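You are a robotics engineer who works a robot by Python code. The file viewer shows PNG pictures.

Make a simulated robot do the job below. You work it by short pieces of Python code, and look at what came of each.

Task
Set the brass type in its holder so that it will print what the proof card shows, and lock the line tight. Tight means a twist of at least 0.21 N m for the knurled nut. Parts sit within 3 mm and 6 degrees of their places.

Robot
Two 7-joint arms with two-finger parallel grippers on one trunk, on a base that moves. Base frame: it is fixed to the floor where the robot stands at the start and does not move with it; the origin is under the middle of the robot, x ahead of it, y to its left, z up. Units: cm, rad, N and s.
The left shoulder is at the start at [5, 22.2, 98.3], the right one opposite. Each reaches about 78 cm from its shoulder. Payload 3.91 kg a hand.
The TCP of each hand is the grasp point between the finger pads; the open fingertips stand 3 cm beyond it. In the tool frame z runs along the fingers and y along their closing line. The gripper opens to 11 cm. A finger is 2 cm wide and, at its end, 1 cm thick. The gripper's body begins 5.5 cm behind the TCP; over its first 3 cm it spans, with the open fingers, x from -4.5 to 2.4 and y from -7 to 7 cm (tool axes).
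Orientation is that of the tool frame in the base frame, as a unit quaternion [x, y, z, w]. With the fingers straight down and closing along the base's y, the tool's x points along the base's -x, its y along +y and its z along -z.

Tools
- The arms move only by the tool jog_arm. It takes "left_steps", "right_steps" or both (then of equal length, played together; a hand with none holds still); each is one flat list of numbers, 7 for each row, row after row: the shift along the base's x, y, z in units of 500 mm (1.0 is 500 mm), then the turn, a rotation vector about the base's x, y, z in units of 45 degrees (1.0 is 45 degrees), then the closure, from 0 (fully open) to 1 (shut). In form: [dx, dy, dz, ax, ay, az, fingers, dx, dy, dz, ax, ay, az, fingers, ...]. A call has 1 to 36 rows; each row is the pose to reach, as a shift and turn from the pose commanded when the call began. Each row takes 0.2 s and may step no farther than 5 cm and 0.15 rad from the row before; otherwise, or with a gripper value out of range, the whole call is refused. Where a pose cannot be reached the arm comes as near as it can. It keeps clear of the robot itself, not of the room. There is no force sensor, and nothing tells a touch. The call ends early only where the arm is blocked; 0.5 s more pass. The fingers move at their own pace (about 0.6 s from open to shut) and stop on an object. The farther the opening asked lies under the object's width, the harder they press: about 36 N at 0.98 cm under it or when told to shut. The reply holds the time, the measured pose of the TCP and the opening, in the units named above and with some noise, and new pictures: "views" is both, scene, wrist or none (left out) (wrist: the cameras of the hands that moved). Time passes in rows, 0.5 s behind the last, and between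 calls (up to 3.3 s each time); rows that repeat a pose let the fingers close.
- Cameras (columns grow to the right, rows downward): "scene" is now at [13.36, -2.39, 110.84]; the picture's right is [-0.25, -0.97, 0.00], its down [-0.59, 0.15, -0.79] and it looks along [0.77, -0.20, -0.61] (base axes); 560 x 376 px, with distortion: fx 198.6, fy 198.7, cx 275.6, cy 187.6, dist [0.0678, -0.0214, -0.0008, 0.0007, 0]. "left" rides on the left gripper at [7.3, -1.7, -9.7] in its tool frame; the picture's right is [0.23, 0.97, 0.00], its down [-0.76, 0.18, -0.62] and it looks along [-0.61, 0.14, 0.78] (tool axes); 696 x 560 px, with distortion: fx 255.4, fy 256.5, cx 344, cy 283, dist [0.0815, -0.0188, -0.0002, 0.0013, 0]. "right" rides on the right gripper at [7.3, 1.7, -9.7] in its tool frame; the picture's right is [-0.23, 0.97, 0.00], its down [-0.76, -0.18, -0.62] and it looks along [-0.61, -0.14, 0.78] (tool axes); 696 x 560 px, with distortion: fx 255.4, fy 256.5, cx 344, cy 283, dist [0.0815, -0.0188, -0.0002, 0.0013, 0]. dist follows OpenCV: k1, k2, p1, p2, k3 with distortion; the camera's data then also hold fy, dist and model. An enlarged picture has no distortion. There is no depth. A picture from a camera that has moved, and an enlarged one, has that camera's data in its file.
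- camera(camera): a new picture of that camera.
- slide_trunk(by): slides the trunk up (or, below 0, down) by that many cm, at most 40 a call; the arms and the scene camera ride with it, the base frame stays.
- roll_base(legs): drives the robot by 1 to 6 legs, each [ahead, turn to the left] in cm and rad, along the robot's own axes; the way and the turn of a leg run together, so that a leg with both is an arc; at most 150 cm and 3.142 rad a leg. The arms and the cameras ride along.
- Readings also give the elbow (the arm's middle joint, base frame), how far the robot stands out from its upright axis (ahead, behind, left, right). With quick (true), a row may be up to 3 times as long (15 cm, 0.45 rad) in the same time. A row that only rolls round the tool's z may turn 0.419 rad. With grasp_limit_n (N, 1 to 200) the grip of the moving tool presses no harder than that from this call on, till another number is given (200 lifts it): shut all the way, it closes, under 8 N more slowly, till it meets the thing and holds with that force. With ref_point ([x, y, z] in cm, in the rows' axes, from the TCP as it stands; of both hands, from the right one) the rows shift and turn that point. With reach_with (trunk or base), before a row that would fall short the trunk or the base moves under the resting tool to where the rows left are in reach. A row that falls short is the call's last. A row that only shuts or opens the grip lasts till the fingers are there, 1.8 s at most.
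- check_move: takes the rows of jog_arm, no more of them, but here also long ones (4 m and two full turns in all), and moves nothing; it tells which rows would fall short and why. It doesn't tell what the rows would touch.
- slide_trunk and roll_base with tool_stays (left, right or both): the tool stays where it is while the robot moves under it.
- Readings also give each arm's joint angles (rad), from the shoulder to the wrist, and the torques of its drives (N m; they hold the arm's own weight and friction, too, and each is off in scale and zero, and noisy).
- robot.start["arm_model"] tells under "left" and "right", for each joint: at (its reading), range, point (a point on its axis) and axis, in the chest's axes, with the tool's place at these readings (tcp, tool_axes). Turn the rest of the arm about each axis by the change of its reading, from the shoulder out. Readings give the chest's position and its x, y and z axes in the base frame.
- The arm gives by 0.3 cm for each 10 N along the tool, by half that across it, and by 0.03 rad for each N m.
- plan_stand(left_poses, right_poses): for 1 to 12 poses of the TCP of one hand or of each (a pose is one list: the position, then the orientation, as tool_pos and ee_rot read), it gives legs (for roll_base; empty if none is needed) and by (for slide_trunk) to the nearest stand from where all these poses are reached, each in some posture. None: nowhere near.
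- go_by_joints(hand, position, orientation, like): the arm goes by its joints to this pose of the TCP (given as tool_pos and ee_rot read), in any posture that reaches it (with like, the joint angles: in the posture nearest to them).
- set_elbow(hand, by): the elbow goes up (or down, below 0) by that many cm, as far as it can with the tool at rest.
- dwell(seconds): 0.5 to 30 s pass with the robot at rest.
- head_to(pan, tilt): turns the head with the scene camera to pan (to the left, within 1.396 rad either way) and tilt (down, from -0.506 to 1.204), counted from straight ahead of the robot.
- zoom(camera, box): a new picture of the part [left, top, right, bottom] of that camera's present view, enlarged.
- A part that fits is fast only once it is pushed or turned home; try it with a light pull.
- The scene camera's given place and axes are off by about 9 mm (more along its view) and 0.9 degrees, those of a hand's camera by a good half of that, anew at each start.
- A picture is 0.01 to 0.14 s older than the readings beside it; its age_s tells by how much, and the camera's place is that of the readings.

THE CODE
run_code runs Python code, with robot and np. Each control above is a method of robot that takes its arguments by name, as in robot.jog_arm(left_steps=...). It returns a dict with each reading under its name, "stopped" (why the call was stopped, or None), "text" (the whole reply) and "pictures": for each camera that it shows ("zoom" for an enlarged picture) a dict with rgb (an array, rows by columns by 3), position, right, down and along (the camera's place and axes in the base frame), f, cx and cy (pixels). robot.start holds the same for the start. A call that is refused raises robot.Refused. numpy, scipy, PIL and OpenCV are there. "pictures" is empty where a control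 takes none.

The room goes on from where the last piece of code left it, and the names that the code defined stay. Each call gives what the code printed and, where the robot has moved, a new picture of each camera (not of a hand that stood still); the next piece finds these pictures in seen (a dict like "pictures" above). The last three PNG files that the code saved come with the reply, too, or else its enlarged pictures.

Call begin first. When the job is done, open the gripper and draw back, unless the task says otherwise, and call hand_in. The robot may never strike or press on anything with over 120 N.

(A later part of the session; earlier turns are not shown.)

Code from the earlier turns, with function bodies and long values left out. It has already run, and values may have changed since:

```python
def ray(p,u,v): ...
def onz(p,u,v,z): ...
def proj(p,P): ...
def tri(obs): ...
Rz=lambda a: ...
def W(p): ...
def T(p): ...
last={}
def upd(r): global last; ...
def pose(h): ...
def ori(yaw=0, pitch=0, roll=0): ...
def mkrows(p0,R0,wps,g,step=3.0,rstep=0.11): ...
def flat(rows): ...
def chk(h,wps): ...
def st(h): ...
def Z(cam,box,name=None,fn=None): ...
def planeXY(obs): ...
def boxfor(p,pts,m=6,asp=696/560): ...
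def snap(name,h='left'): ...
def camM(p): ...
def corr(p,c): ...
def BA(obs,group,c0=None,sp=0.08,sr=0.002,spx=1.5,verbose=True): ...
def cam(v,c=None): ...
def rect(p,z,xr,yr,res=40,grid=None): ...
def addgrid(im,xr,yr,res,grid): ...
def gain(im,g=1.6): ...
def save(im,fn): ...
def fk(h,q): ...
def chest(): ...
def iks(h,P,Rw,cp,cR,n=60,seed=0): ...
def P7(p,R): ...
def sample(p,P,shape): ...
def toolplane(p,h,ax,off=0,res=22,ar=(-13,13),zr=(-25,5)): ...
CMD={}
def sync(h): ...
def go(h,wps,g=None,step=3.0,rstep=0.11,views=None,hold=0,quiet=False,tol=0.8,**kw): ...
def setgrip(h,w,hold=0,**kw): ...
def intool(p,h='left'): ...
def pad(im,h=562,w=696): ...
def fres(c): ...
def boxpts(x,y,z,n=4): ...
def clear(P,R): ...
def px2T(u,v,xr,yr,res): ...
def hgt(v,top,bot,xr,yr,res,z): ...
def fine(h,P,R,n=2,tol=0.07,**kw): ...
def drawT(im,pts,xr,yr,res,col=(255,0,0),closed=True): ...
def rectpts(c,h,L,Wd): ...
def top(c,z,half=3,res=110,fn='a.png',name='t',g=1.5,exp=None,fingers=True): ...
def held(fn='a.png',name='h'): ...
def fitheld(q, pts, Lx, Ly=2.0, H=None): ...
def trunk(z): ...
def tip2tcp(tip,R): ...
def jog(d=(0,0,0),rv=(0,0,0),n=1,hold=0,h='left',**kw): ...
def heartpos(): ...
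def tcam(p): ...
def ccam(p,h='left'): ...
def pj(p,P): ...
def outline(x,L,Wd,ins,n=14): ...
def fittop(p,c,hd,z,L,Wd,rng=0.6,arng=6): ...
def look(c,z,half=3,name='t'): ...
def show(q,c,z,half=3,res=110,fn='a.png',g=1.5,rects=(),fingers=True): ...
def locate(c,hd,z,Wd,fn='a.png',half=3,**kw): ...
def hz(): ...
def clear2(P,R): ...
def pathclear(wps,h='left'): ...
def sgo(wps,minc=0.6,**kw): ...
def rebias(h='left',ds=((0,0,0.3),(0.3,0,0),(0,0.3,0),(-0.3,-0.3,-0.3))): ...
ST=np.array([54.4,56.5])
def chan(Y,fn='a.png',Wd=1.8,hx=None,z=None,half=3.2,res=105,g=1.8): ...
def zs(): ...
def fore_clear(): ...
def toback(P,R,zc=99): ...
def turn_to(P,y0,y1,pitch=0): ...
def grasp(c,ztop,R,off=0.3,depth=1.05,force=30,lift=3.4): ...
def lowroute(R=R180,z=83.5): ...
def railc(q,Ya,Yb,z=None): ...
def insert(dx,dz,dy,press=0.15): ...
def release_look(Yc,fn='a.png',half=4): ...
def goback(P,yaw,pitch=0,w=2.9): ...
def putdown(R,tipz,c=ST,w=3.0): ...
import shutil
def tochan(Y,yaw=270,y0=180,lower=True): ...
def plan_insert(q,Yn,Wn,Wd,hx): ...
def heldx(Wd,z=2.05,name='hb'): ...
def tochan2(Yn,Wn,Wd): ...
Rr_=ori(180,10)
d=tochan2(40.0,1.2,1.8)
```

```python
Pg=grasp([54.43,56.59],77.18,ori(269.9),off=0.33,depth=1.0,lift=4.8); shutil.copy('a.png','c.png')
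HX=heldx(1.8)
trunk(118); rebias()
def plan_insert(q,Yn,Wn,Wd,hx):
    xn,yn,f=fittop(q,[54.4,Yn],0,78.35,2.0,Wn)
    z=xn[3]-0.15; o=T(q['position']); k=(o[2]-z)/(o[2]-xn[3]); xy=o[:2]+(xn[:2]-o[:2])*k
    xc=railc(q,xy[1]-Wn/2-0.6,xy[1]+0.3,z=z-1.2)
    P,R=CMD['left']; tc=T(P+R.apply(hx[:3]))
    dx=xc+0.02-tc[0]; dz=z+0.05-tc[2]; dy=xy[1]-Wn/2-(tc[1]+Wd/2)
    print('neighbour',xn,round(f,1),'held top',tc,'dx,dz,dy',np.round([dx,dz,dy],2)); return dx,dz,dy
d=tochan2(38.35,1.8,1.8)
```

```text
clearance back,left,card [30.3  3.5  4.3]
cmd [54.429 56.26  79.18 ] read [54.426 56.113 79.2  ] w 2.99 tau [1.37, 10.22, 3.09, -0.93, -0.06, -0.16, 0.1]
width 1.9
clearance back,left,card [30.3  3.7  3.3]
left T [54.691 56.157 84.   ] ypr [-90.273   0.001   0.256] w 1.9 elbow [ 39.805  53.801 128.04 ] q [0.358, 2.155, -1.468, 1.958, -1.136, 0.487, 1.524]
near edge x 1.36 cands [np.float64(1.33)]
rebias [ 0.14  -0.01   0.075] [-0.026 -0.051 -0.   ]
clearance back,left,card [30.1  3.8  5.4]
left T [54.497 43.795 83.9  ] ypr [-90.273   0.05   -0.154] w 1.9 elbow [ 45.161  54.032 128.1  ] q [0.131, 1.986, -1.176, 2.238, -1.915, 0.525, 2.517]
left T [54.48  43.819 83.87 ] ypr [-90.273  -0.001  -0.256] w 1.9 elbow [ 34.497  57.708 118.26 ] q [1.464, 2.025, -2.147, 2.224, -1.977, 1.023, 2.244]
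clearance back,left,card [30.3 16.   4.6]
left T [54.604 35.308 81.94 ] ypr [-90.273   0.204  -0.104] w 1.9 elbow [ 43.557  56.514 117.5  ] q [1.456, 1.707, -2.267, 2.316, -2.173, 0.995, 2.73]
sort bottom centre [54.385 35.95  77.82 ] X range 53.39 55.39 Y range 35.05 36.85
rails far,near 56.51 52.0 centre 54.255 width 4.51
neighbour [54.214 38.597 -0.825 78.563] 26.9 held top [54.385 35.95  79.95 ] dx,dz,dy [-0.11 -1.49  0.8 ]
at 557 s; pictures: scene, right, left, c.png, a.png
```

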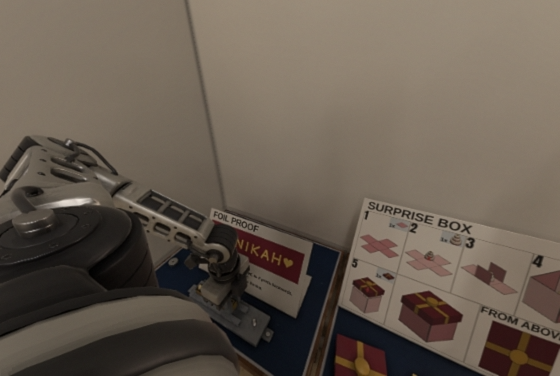

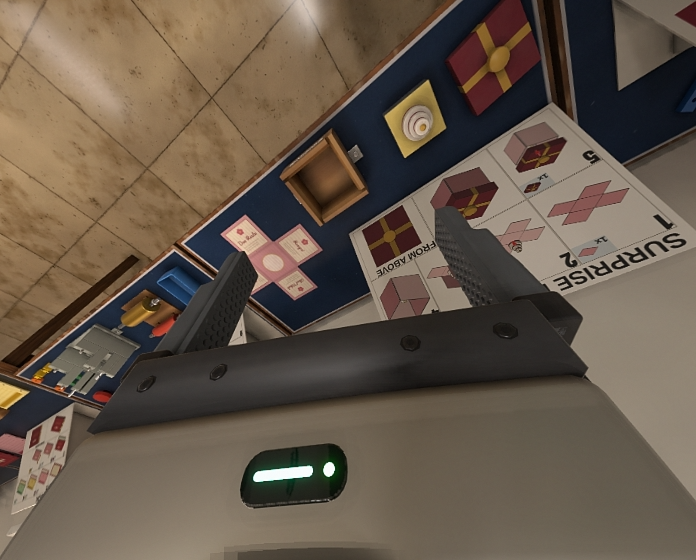

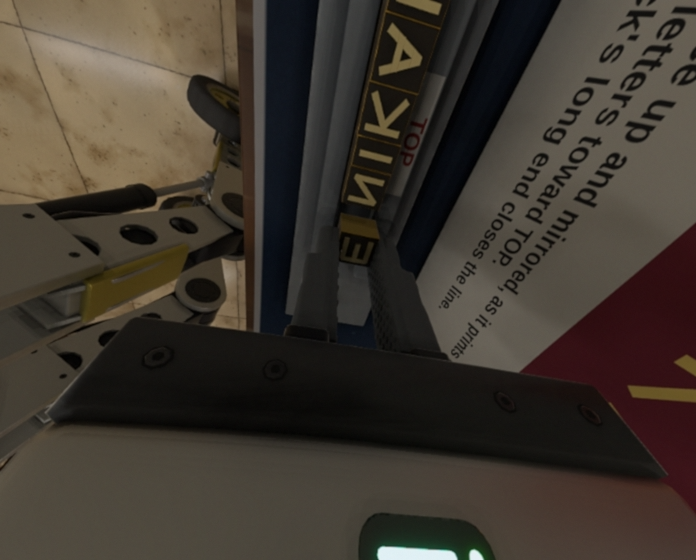

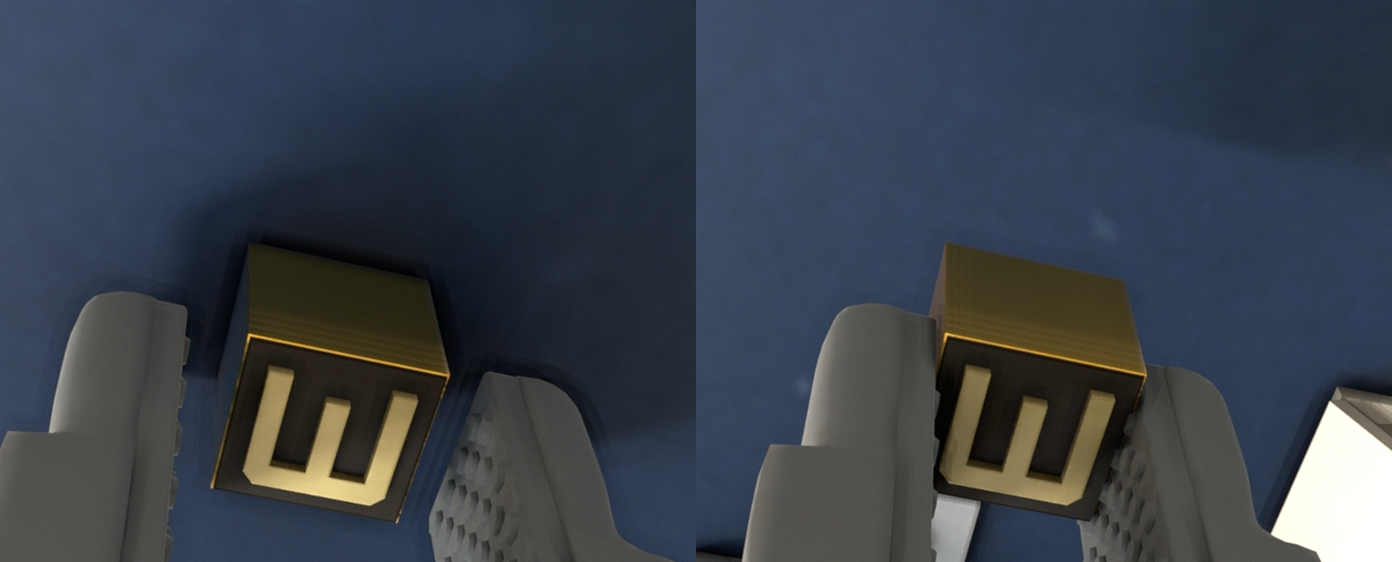

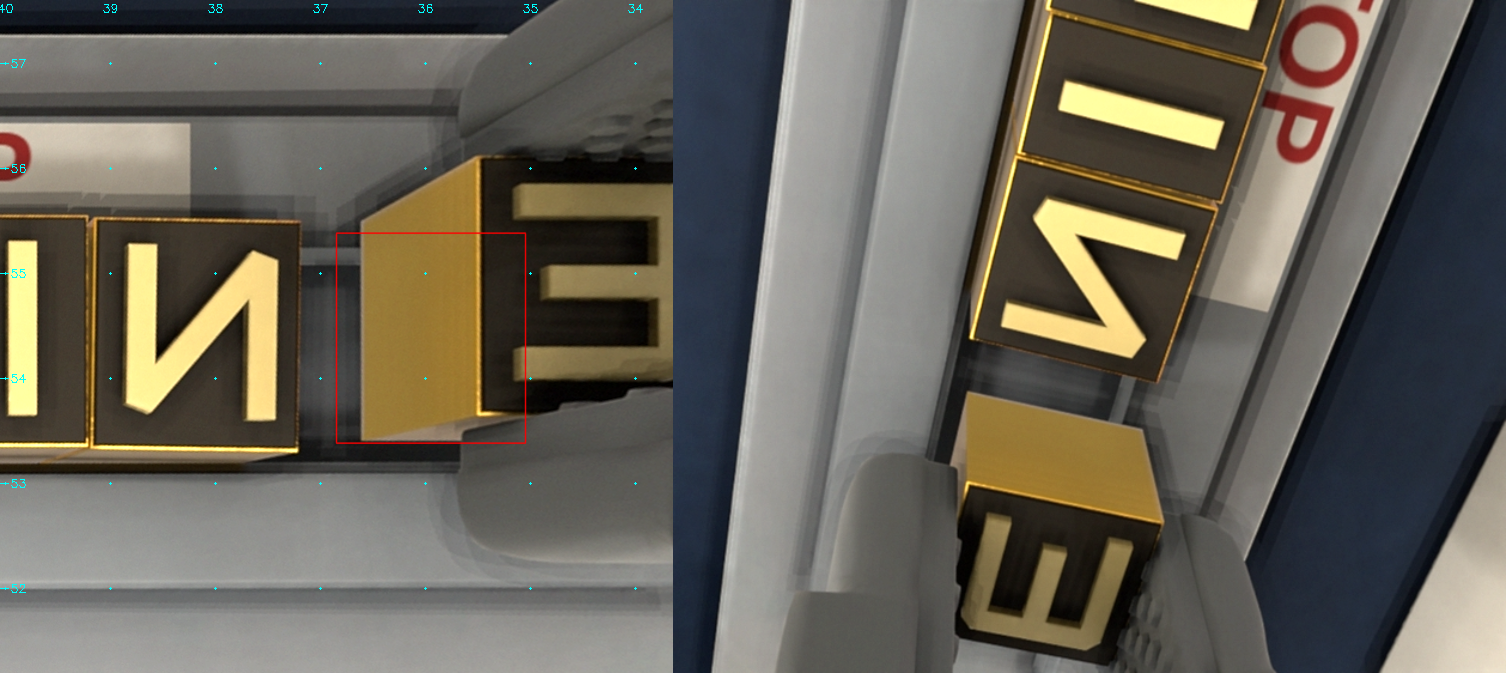

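```python
def release_look(Yc,fn='a.png',half=4,Yt=None):
    jog((0,-0.1,0)); setgrip('left',2.8,hold=1); jog((0,0,2.5),n=3)
    go('left',[([54.4,Yc-5 if Yt is None else Yt,83.5],ori(270))])
    q=look([54.4,Yc],78.4,half); show(q,[54.4,Yc],78.4,half,res=80,fn=fn,fingers=False); return q
insert(-0.11,-1.55,0.8,press=0.15)
q=release_look(39,Yt=34)
```

```text
cmd [54.31  35.49  81.225] read [54.259 35.613 81.24 ] w 1.9 tau [3.87, 1.5, 3.99, 2.97, 0.14, 0.03, 0.02]
cmd [54.31 35.49 80.45] read [54.36  35.576 80.54 ] w 1.9 tau [2.83, 0.98, 3.59, 2.72, 0.12, -0.09, 0.05]
cmd [54.31 36.09 80.45] read [54.274 36.205 80.46 ] w 1.9 tau [2.71, 0.95, 3.63, 3.1, 0.38, 0.31, 0.08]
cmd [54.31 36.44 80.45] read [54.366 36.384 80.51 ] w 1.9 tau [2.04, 2.42, 3.05, 1.91, 0.27, 0.82, -0.01]
width 2.8
left T [54.32  33.878 83.46 ] ypr [-90.171  -0.002  -0.256] w 2.8 elbow [ 44.622  56.187 117.87 ] q [1.386, 1.684, -2.154, 2.37, -2.157, 1.052, 2.784]
at 563 s; pictures: scene, left, b.png, a.png
```

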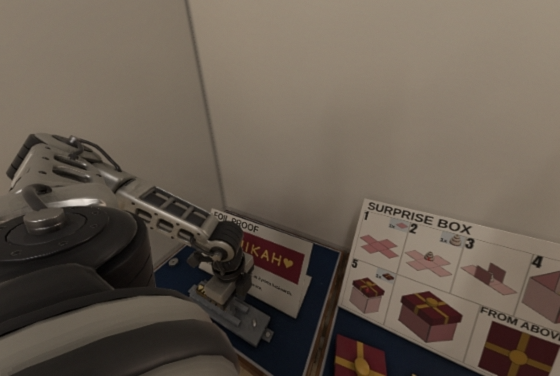

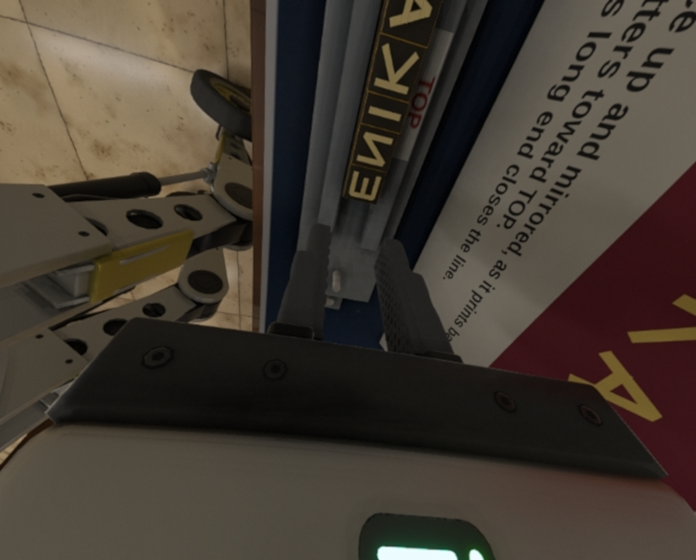

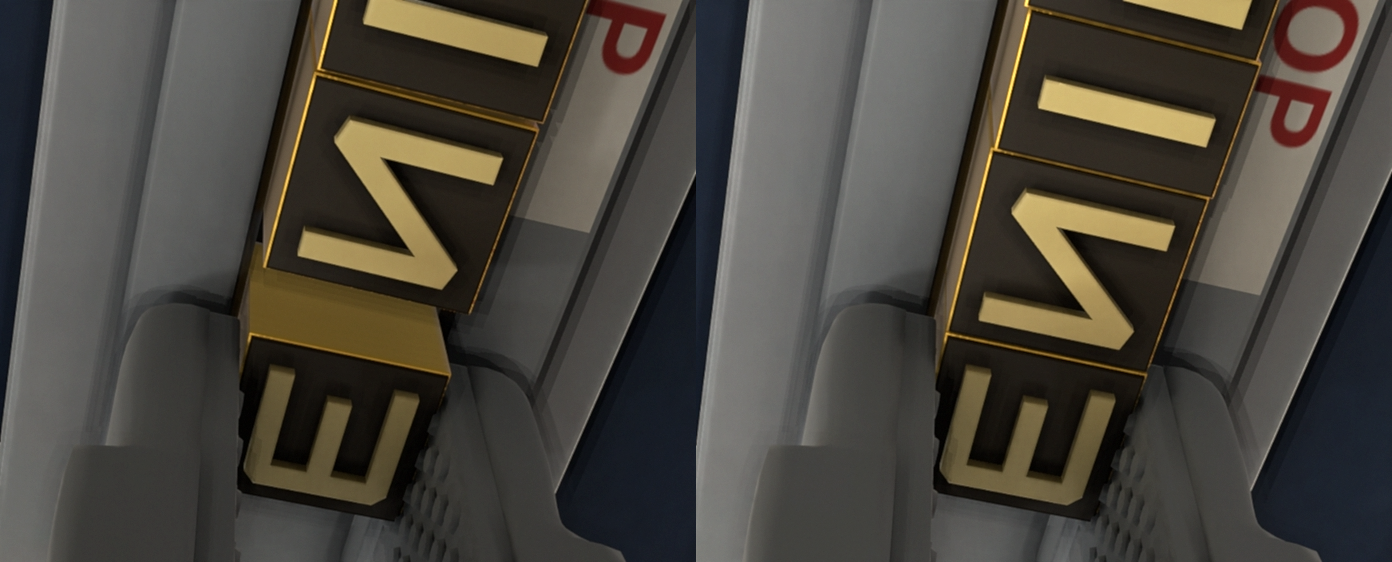

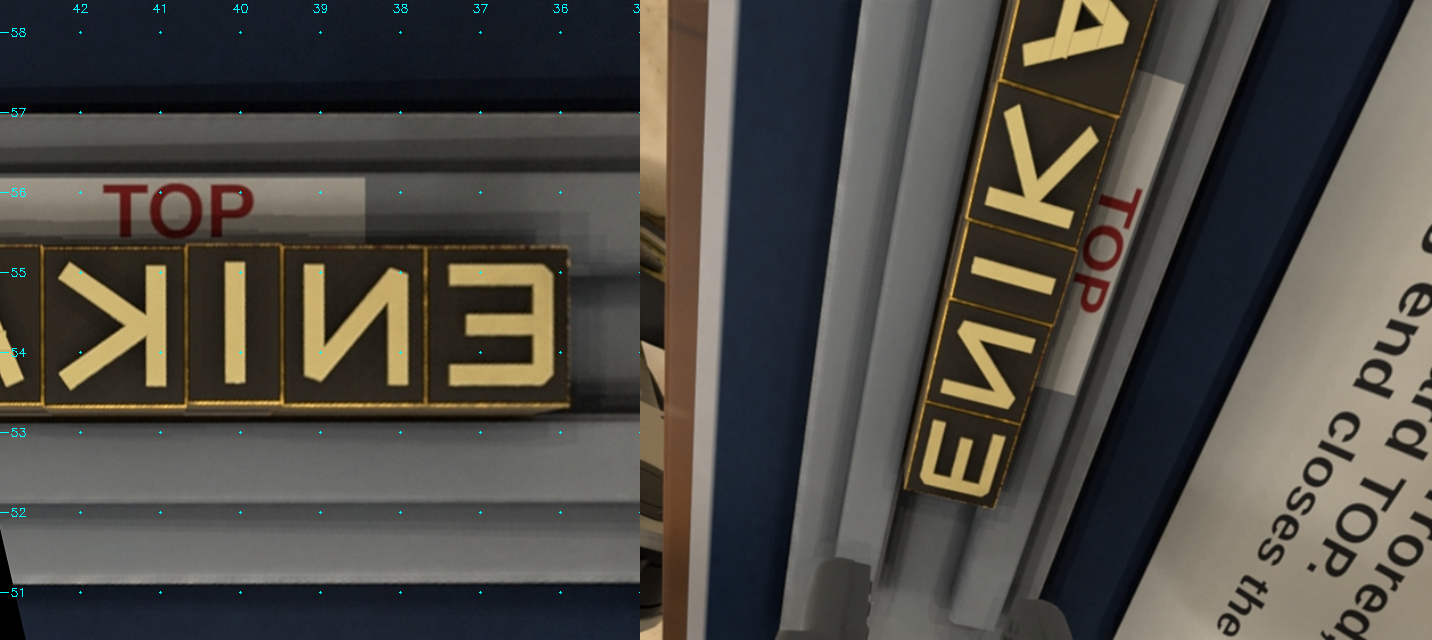

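```python
Rm=ori(52,10); Pm=tip2tcp([82.4,58.1,76.7],Rm); print(Pm,clear2(Pm,Rm))
y0=toback(None,None)
trunk(112)
upd(robot.set_elbow(hand='left',by=float(np.clip(116-last['left_elbow'][2],-20,0))))
turn_to([78,54,99],y0,52,10)
t=chk('left',[(Pm+[0,0,14],Rm),(Pm+[0,0,4.3],Rm),(Pm,Rm)]); print(t); assert 'every row' in t
setgrip('left',3.1)
sgo([(Pm+[0,0,14],Rm),(Pm+[0,0,4.3],Rm)],step=2.5); print(fore_clear())
rebias()
x,y=locate([82.4,58.1],52,78.05,2.2)
```

```text
[82.079 57.689 79.654] [2.9 7.2 4.1]
clearance back,left,card [20.7 12.   4.3]
clearance back,left,card [ 7.  10.4  2.7]
left T [78.034 54.099 99.23 ] ypr [52.148 10.079 -0.041] w 2.8 elbow [ 47.769  54.814 112.67 ] q [1.295, 1.581, -1.103, 1.396, -1.758, 1.677, -2.061]
every row is in reach
width 3.09
clearance back,left,card [2.9 7.2 4.3]
left T [82.118 57.682 84.11 ] ypr [52.271  9.949 -0.149] w 3.09 elbow [ 52.149  52.458 109.1  ] q [1.021, 1.389, -1.225, 1.004, -1.686, 1.244, -2.22]
(np.float64(11.9), np.float64(16.9))
rebias [ 0.013 -0.097  0.208] [-0.091 -0.125  0.245]
free z [82.251 57.815 51.596 78.245] fixed z [82.303 57.932 51.596 78.05 ] score 30.6 | cmd-cam minus read-cam [-0.046  0.022 -0.048]
at 579 s; pictures: scene, right, left, a.png
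```

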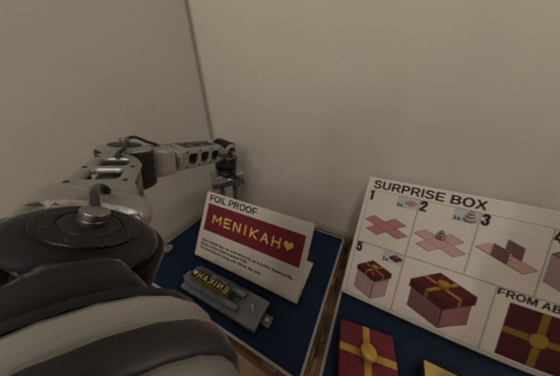

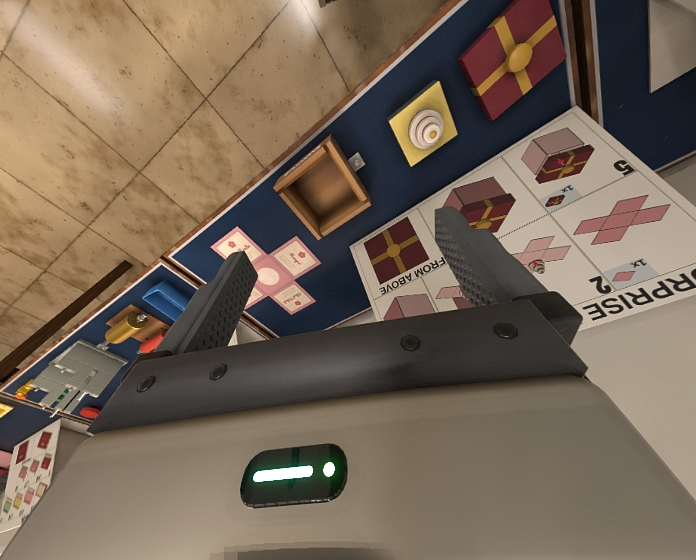

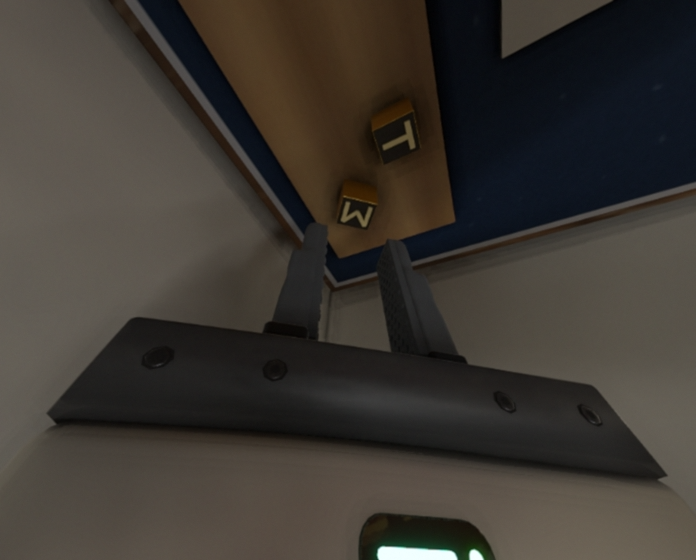

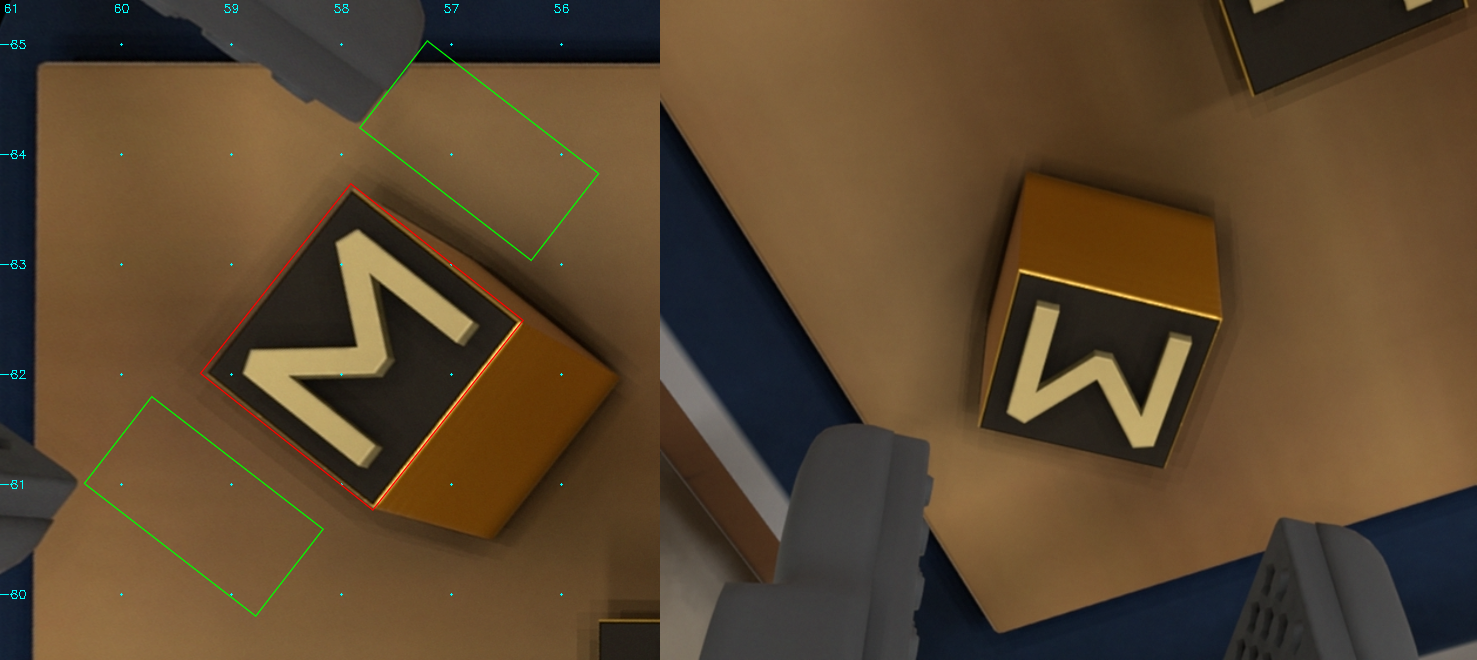

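```python
Pg=grasp([82.29,57.9],78.1,ori(51.6,10),off=0,depth=1.35,lift=4.5)
sgo([([80,56.5,84.3],ori(70,10)),([78,56,84.3],ori(110,10))],step=2)
sgo([([76.5,56.5,84.2],ori(150,10)),([76,57,84],Rr_)],step=2)
sgo([([75.5,58.5,83.7],Rr_),([73.5,62.1,83.5],Rr_)],step=2,quiet=True)
sgo([([66,62.1,83.5],Rr_),([59,62.1,83.5],Rr_),([55,56.5,83.5],Rr_)],step=2)
putdown(Rr_,76.75-0.92,w=3.1)
sgo([([ST[0],ST[1],83],ori(90))])
x,y=locate(ST,180,77.1,2.2,fn='c.png')
```

```text
clearance back,left,card [2.9 7.3 3.9]
cmd [81.966 57.492 79.704] read [82.025 57.367 79.63 ] w 3.09 tau [8.43, 7.32, 5.22, -0.52, -0.14, -0.18, 0.02]
width 2.1
clearance back,left,card [3.1 7.3 3.8]
left T [81.738 57.542 84.13 ] ypr [51.899 10.227  0.193] w 2.1 elbow [ 51.655  52.458 109.18 ] q [1.004, 1.401, -1.213, 1.033, -1.693, 1.244, -2.208]
clearance back,left,card [3.1 7.3 1.6]
left T [78.037 55.967 84.19 ] ypr [109.726  10.049   0.207] w 2.1 elbow [ 51.085  52.835 109.38 ] q [0.976, 1.429, -1.192, 1.141, -1.714, 1.422, -1.122]
clearance back,left,card [1.8 6.8 1.5]
left T [76.239 57.047 83.92 ] ypr [-179.947    9.979    0.463] w 2.1 elbow [ 51.651  52.702 108.68 ] q [0.937, 1.396, -1.138, 0.953, -1.553, 1.527, -0.091]
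clearance back,left,card [2.6 1.7 2.2]
clearance back,left,card [5.1 1.7 1.3]
left T [54.849 56.655 83.43 ] ypr [179.816  10.053   0.265] w 2.1 elbow [ 36.622  56.261 121.4  ] q [0.784, 2.087, -1.559, 1.862, -1.33, 0.995, 0.054]
clearance back,left,card [23.6  7.3  2.1]
rebias [ 0.042  0.027 -0.252] [-0.325 -0.028 -0.132]
cmd [54.921 56.5   78.784] read [54.918 56.458 78.73 ] w 2.1 tau [0.96, 8.34, 4.47, -0.7, -0.06, 0.11, 0.1]
width 3.12
clearance back,left,card [23.5  7.   3.2]
left T [54.465 56.315 83.23 ] ypr [90.239 -0.052 -0.102] w 3.12 elbow [ 32.951  56.092 121.58 ] q [0.911, 2.19, -1.691, 1.965, -1.431, 0.82, -1.496]
free z [ 54.232  56.371 179.216  76.92 ] fixed z [ 54.26   56.29  179.216  77.1  ] score 22.3 | cmd-cam minus read-cam [ 0.043  0.08  -0.131]
at 602 s; pictures: scene, left, a.png, b.png, c.png
```

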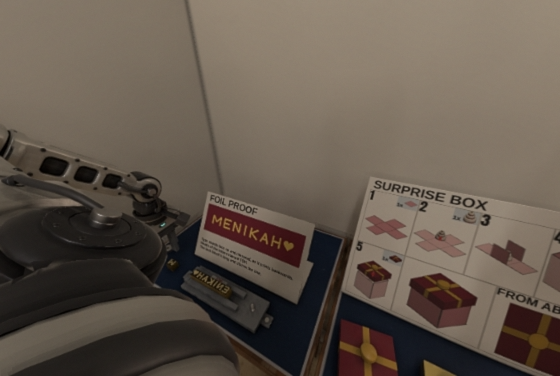

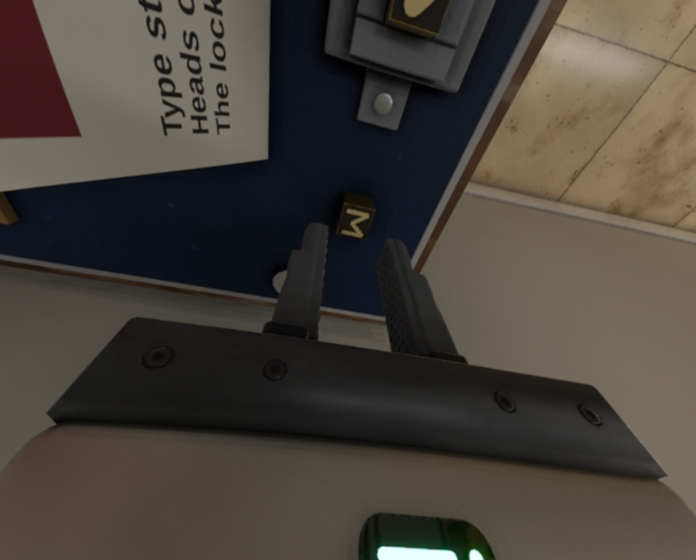

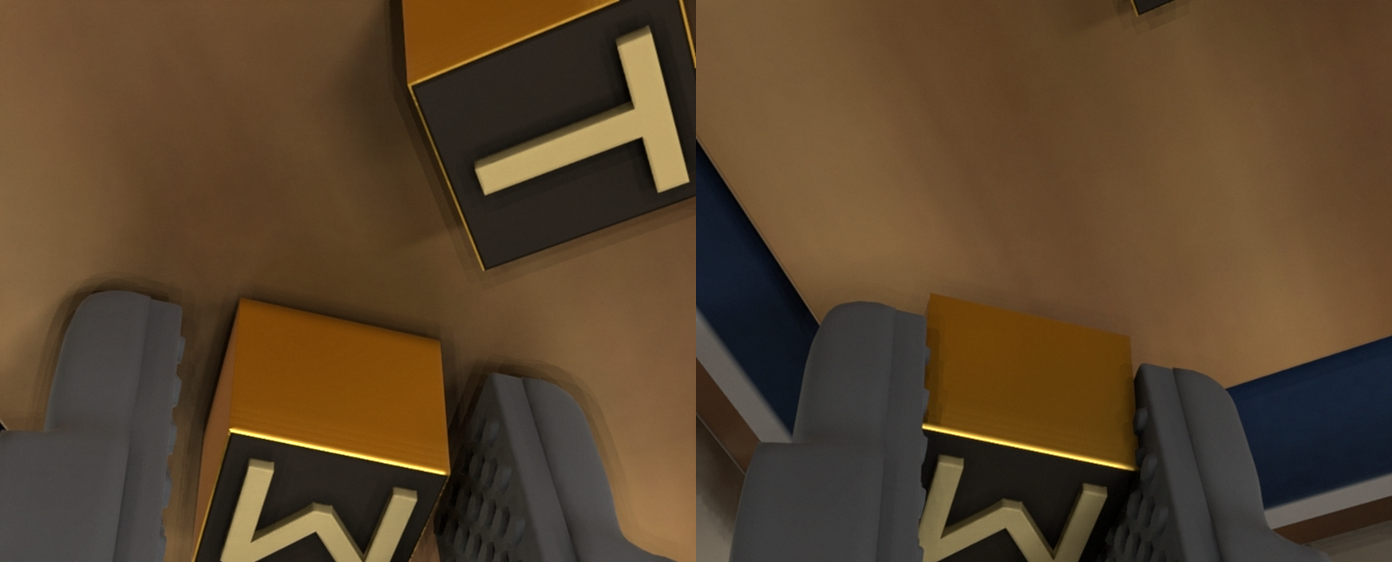

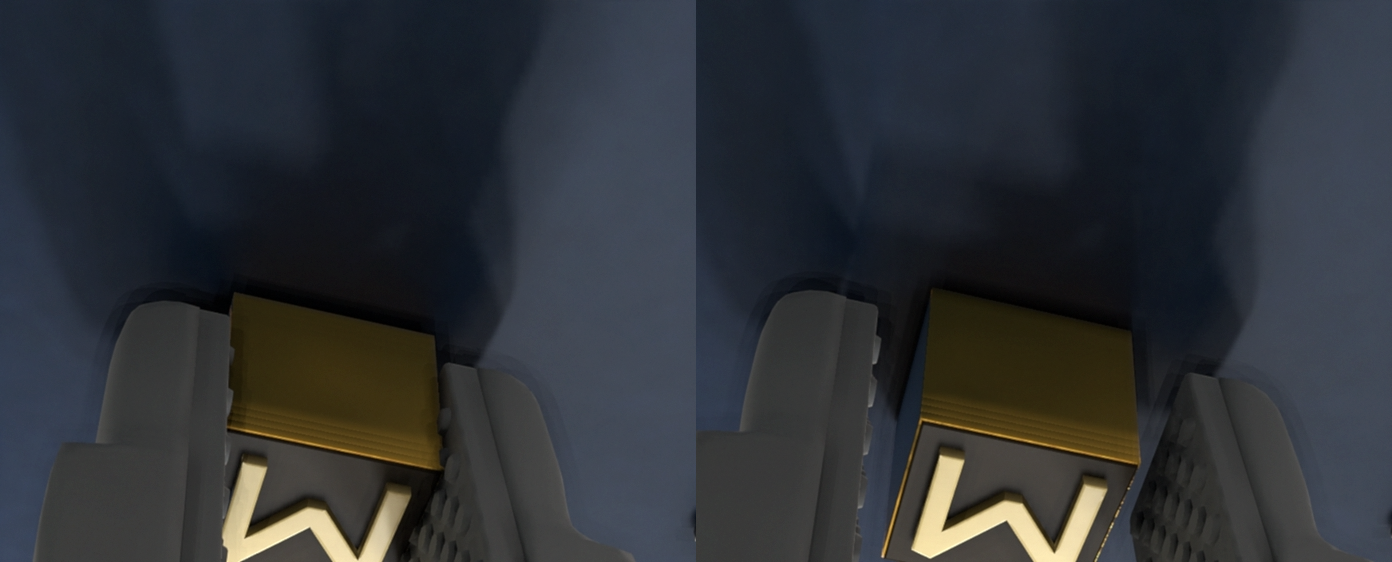

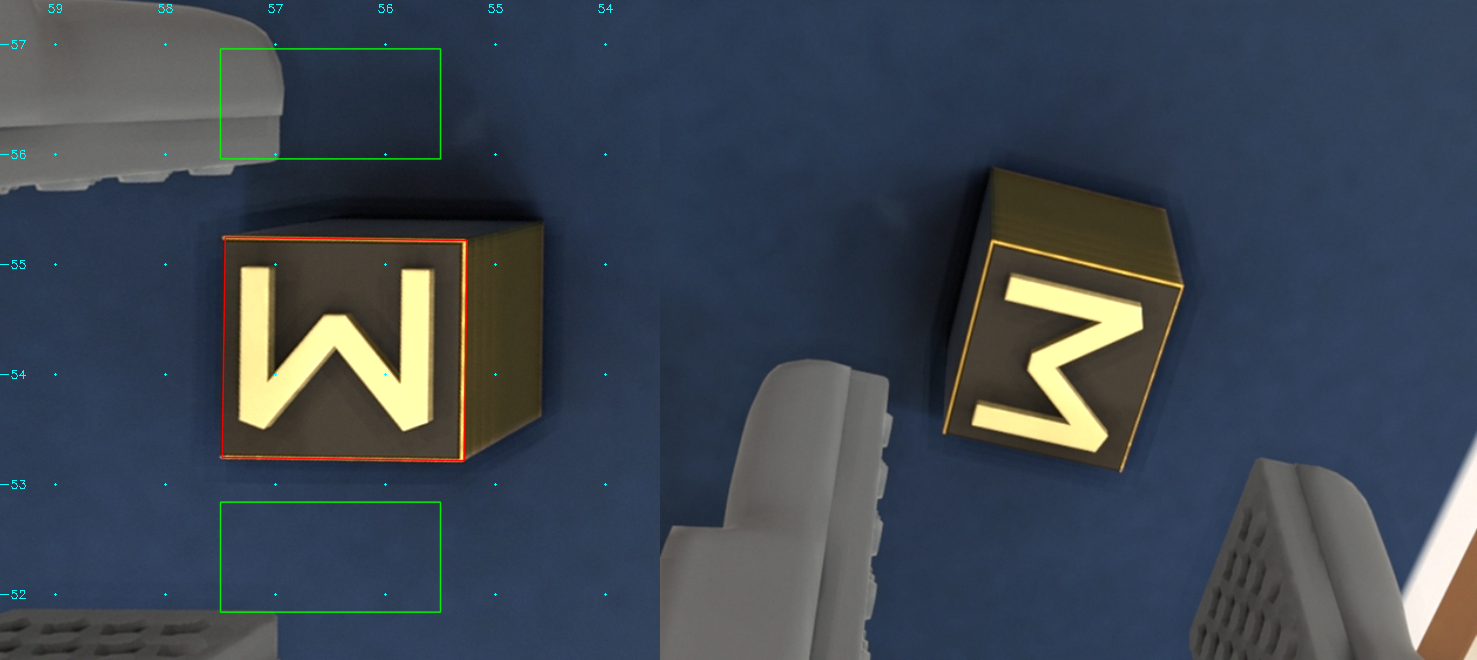

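```python
Pg=grasp([54.24,56.35],76.98,ori(89.2),off=0.12,depth=1.0,lift=1.5); shutil.copy('a.png','c.png')
HX=heldx(2.2)
sgo([(Pg+[0,0,1.5],ori(180)),(Pg+[0,0,1.5],ori(270))])
sgo([(Pg+[0,0,5],ori(270))],step=1.5)
trunk(118); rebias()
d=tochan2(36.6,1.8,2.2)
```

```text
clearance back,left,card [30.3  7.9  4.4]
cmd [54.242 56.47  78.98 ] read [54.148 56.479 79.17 ] w 3.12 tau [0.15, 6.8, 4.4, -0.25, 0.09, -0.07, 0.02]
width 1.92
clearance back,left,card [30.4  7.9  3.4]
left T [54.091 56.574 80.6  ] ypr [89.368  0.051 -0.154] w 1.92 elbow [ 34.096  56.49  120.33 ] q [0.908, 2.138, -1.758, 1.934, -1.459, 0.75, -1.492]
near edge x 1.18 cands [np.float64(0.58), np.float64(1.15)]
clearance back,left,card [26.   2.9  4. ]
left T [54.344 56.498 80.6  ] ypr [-89.761   0.102  -0.052] w 1.92 elbow [ 36.483  55.925 122.45 ] q [0.712, 2.115, -1.665, 1.93, -1.37, 0.646, 1.646]
clearance back,left,card [30.5  3.5  4. ]
left T [54.133 56.518 84.17 ] ypr [-89.915   0.05   -0.154] w 1.92 elbow [ 34.617  54.99  124.16 ] q [0.714, 2.213, -1.59, 1.979, -1.312, 0.73, 1.595]
rebias [0.091 0.032 0.04 ] [-0.013 -0.026 -0.076]
clearance back,left,card [30.3  3.5  5.5]
left T [54.533 43.61  84.14 ] ypr [-89.915   0.05   -0.154] w 1.92 elbow [ 40.658  55.842 125.16 ] q [0.644, 1.946, -1.539, 2.246, -1.916, 0.724, 2.414]
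left T [54.463 43.621 84.08 ] ypr [-89.915  -0.052  -0.102] w 1.92 elbow [ 34.027  57.503 117.87 ] q [1.478, 2.046, -2.126, 2.25, -1.969, 1.059, 2.246]
clearance back,left,card [30.3 16.   4.6]
left T [54.351 33.852 81.91 ] ypr [-89.915  -0.052  -0.102] w 1.92 elbow [ 45.028  56.037 117.27 ] q [1.466, 1.663, -2.271, 2.347, -2.192, 1.023, 2.812]
sort bottom centre [54.385 34.    77.82 ] X range 53.39 55.39 Y range 32.9 35.1
rails far,near 56.69 52.18 centre 54.435 width 4.51
neighbour [54.392 36.752 -0.297 78.481] 26.9 held top [54.385 34.    79.95 ] dx,dz,dy [ 0.07 -1.57  0.7 ]
at 624 s; pictures: scene, right, left, c.png, a.png
```

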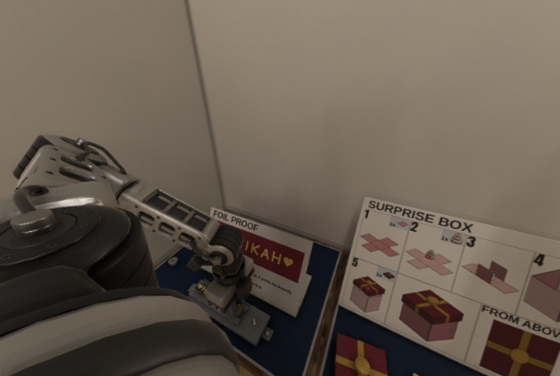

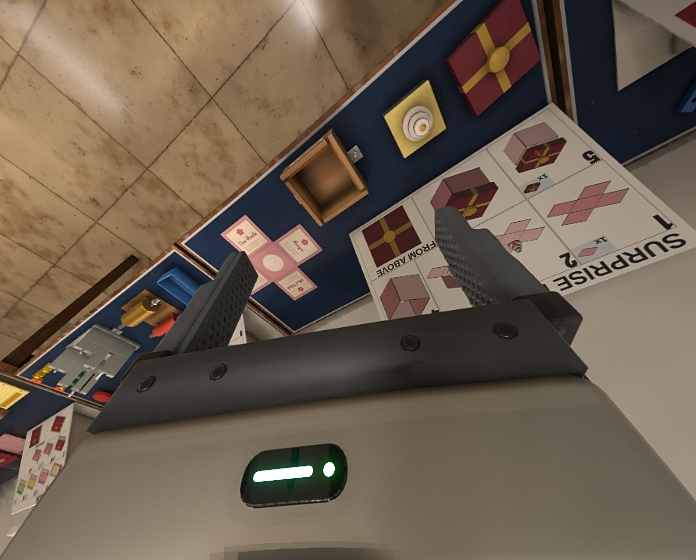

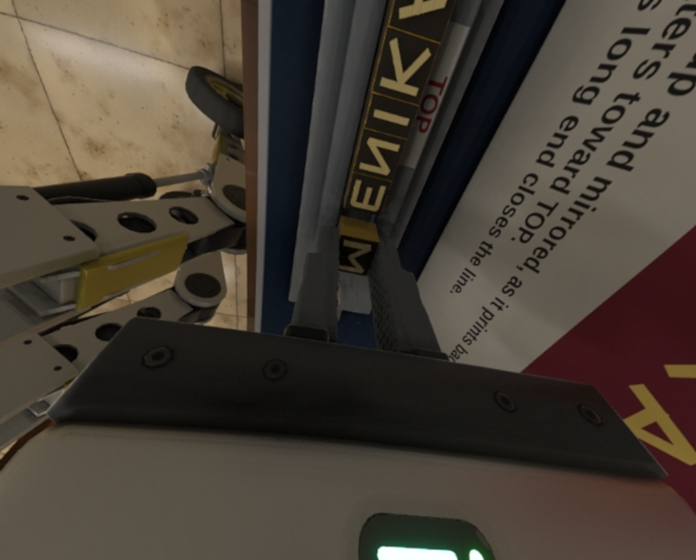

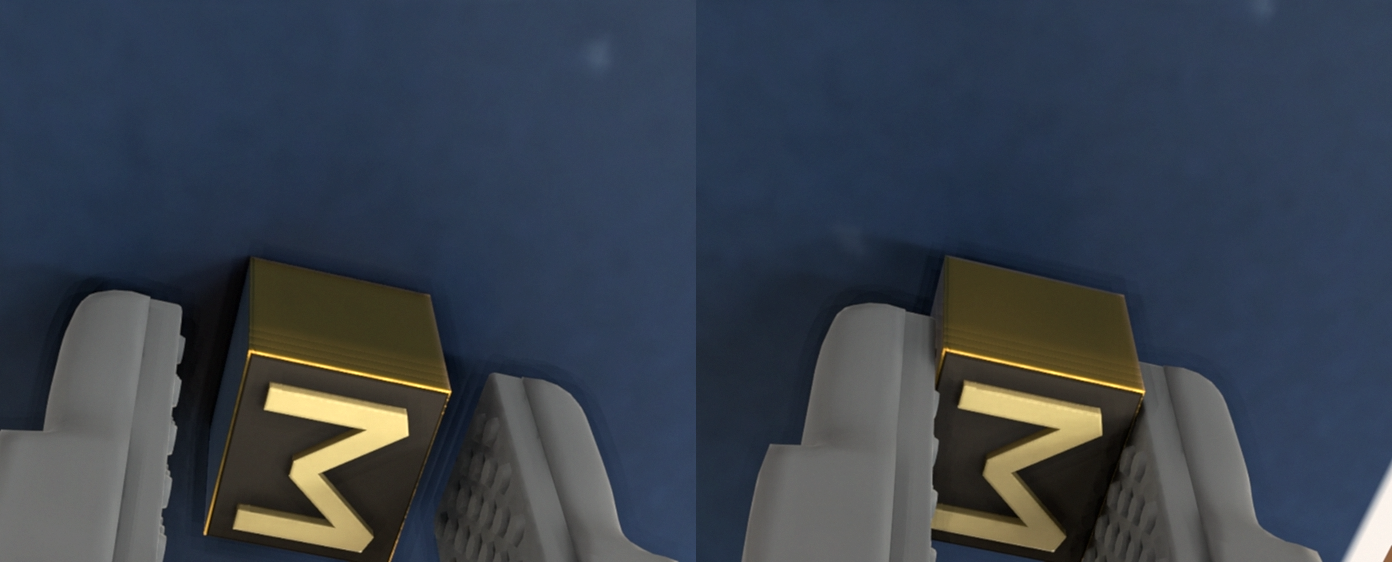

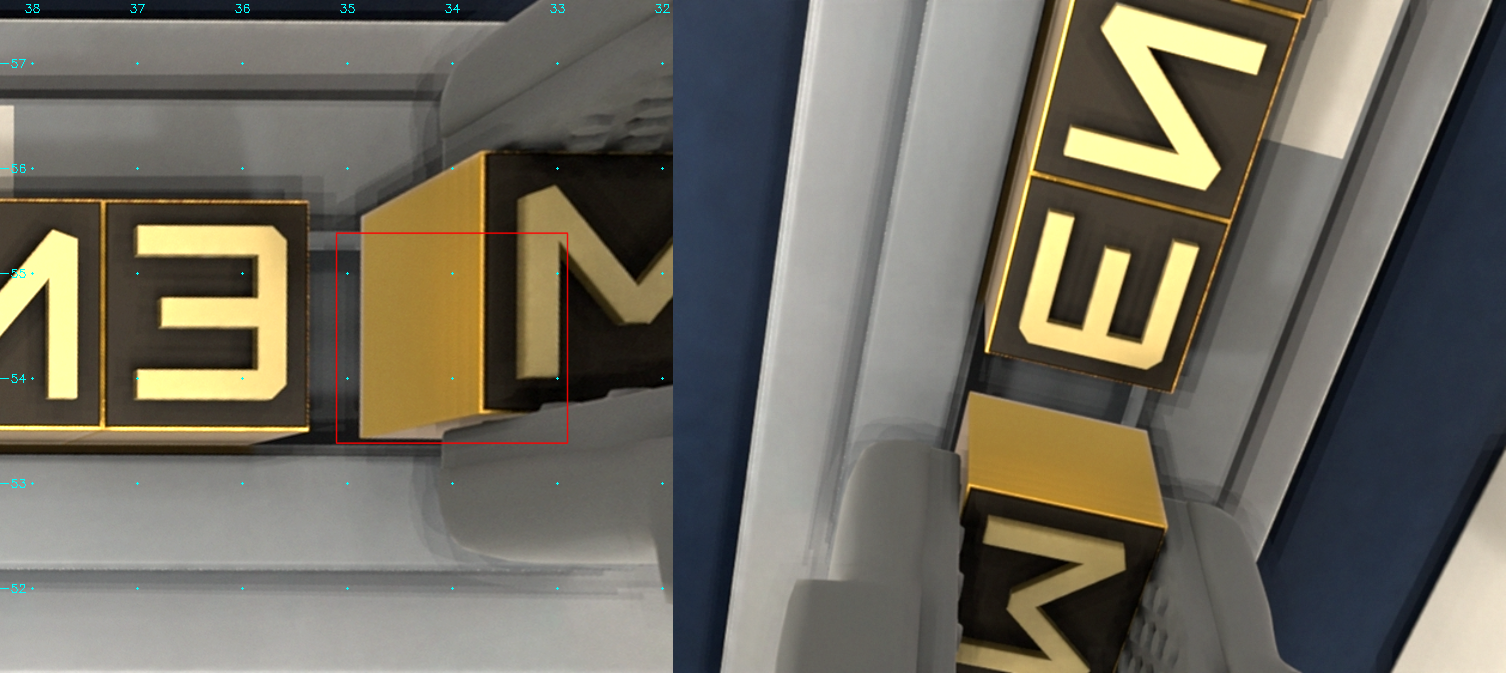

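```python
insert(0.05,-1.55,0.72,press=0.18)
jog((0,-0.1,0)); setgrip('left',2.8,hold=1); jog((0,0,3),n=3)
sgo([([54.4,35,85],ori(180)),([54.4,37,84],ori(90))])
q=look([54.4,31.5],78.3,5,'g')
save(np.hstack([addgrid(gain(rect(q,z_,(51,58),(26,38),62)),(51,58),(26,38),62,1) for z_ in (78.4,76.2)]),'a.png')
save(gain(q['rgb']),'c.png')
```

```text
cmd [54.47  33.92  81.225] read [54.297 33.96  81.06 ] w 1.92 tau [3.61, 0.4, 4.01, 2.93, 0.02, -0.09, 0.06]
cmd [54.47 33.92 80.45] read [54.502 33.763 80.54 ] w 1.92 tau [3.84, 0.3, 3.97, 2.89, 0.0, -0.1, 0.09]
cmd [54.47 34.44 80.45] read [54.382 34.319 80.51 ] w 1.92 tau [4.18, 1.09, 4.46, 2.68, 0.05, -0.01, 0.02]
cmd [54.47 34.82 80.45] read [54.403 34.581 80.47 ] w 1.92 tau [3.55, 2.18, 4.29, 0.84, -0.59, 0.83, 0.0]
width 2.79
clearance back,left,card [25.8 24.5  5.2]
left T [54.426 36.897 84.03 ] ypr [89.624 -0.103 -0.205] w 2.79 elbow [ 41.888  56.55  119.9  ] q [1.037, 1.81, -1.791, 2.374, -2.072, 0.983, -0.496]
at 637 s; pictures: scene, left, b.png, a.png, c.png
```

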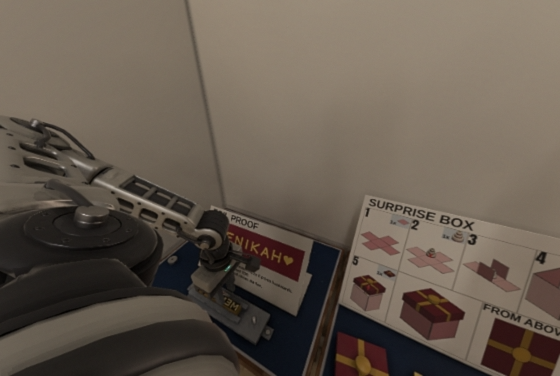

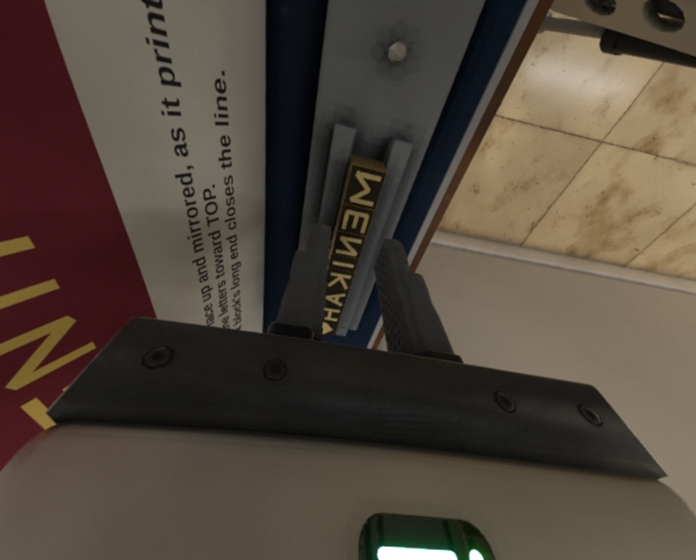

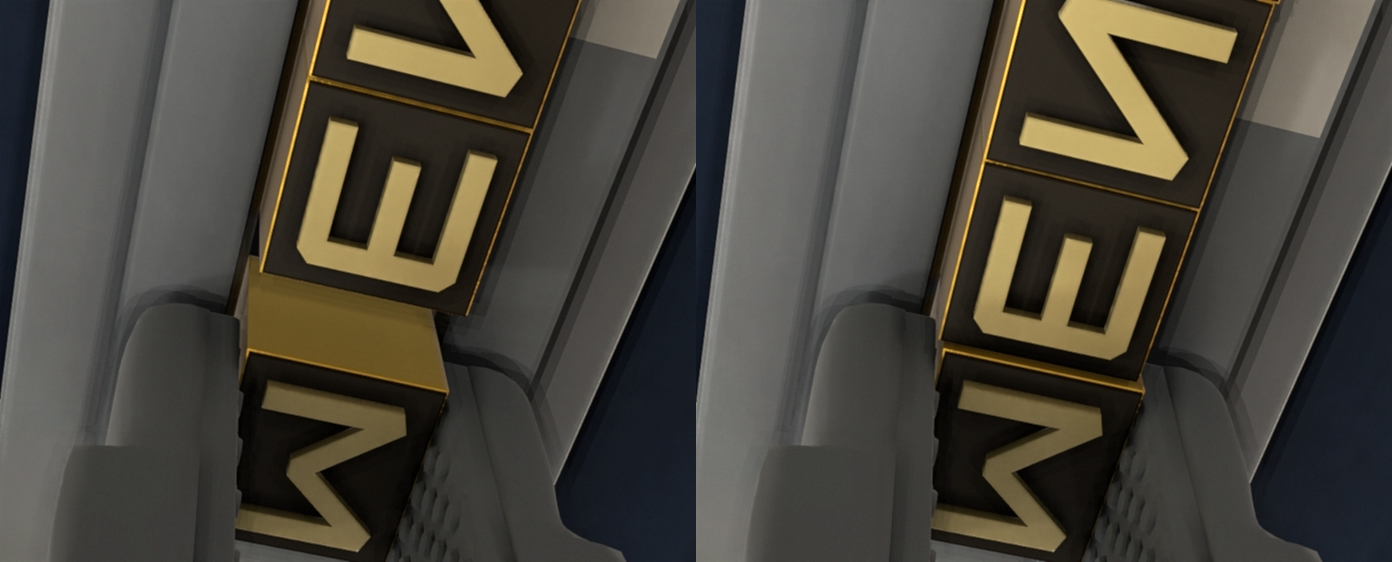

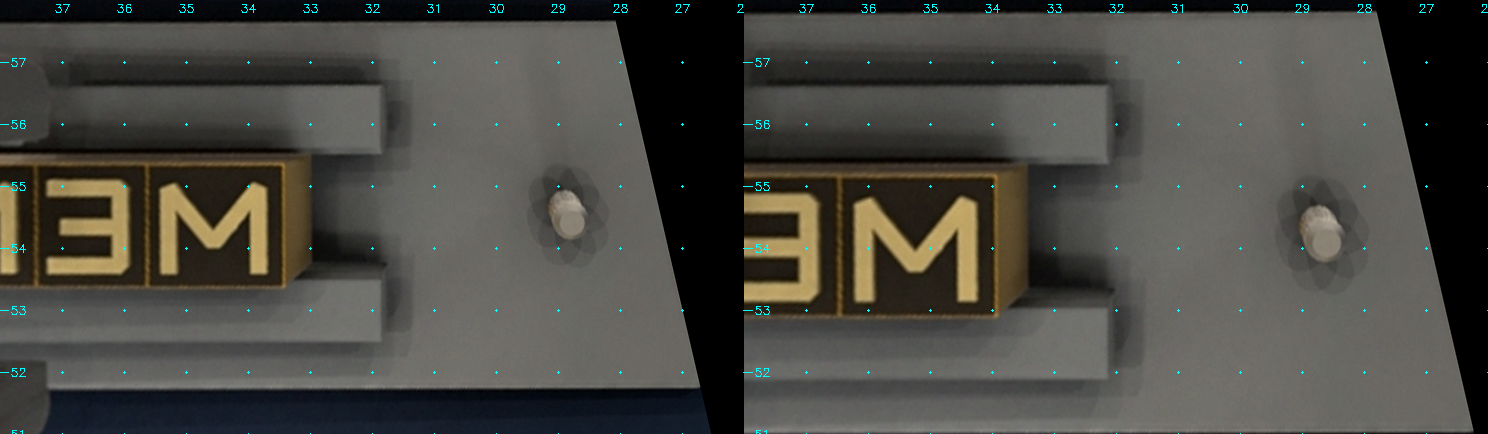

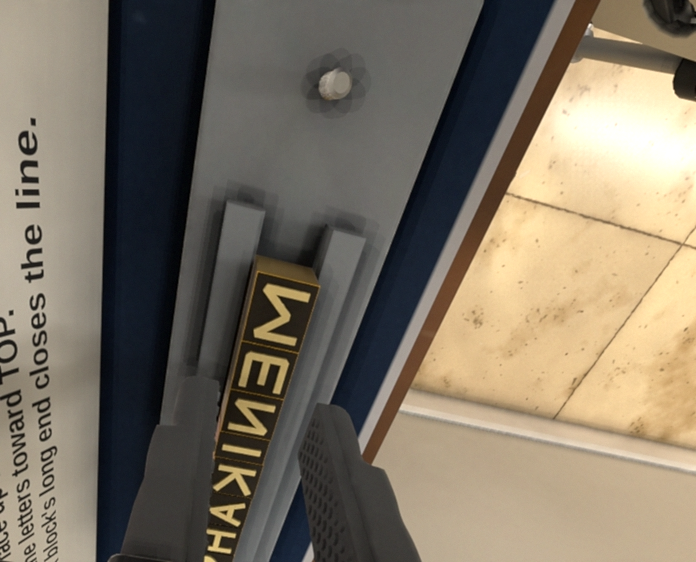

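```python
y0=toback(None,None)
turn_to([76,36,99],y0,90)
sgo([([79.5,38,99],ori(90)),([79.5,38,86],ori(90))],step=2.5); print(fore_clear())
q1=look([80,31],76,5,'k1')
sgo([([79.5,33,86],ori(90))],step=2.5)
q2=look([80,31],76,5,'k2')
save(np.hstack([addgrid(gain(rect(q,76.1,(75.5,85.5),(26,36),70),2),(75.5,85.5),(26,36),70,1) for q in (q1,q2)]),'a.png')
save(gain(np.hstack([pad(q1['rgb']),pad(q2['rgb'])]),2),'b.png')
```

```text
clearance back,left,card [20.7 16.4  4.3]
clearance back,left,card [ 8.7 16.4  2.9]
left T [76.218 35.937 99.05 ] ypr [89.881 -0.     0.   ] w 2.79 elbow [ 52.357  52.275 115.39 ] q [1.14, 1.384, -1.066, 1.696, -1.637, 1.658, -0.906]
clearance back,left,card [ 5.2 26.4  3.1]
left T [79.705 37.875 86.03 ] ypr [89.881 -0.     0.   ] w 2.79 elbow [ 54.407  49.995 111.31 ] q [0.929, 1.246, -1.154, 1.408, -1.731, 1.347, -1.058]
(np.float64(14.1), np.float64(19.4))
clearance back,left,card [ 5.2 26.4  3.1]
left T [79.493 32.754 86.19 ] ypr [89.881 -0.     0.   ] w 2.79 elbow [ 55.891  48.377 110.8  ] q [0.986, 1.166, -1.197, 1.464, -1.775, 1.379, -0.92]
at 643 s; pictures: scene, left, a.png, b.png
```

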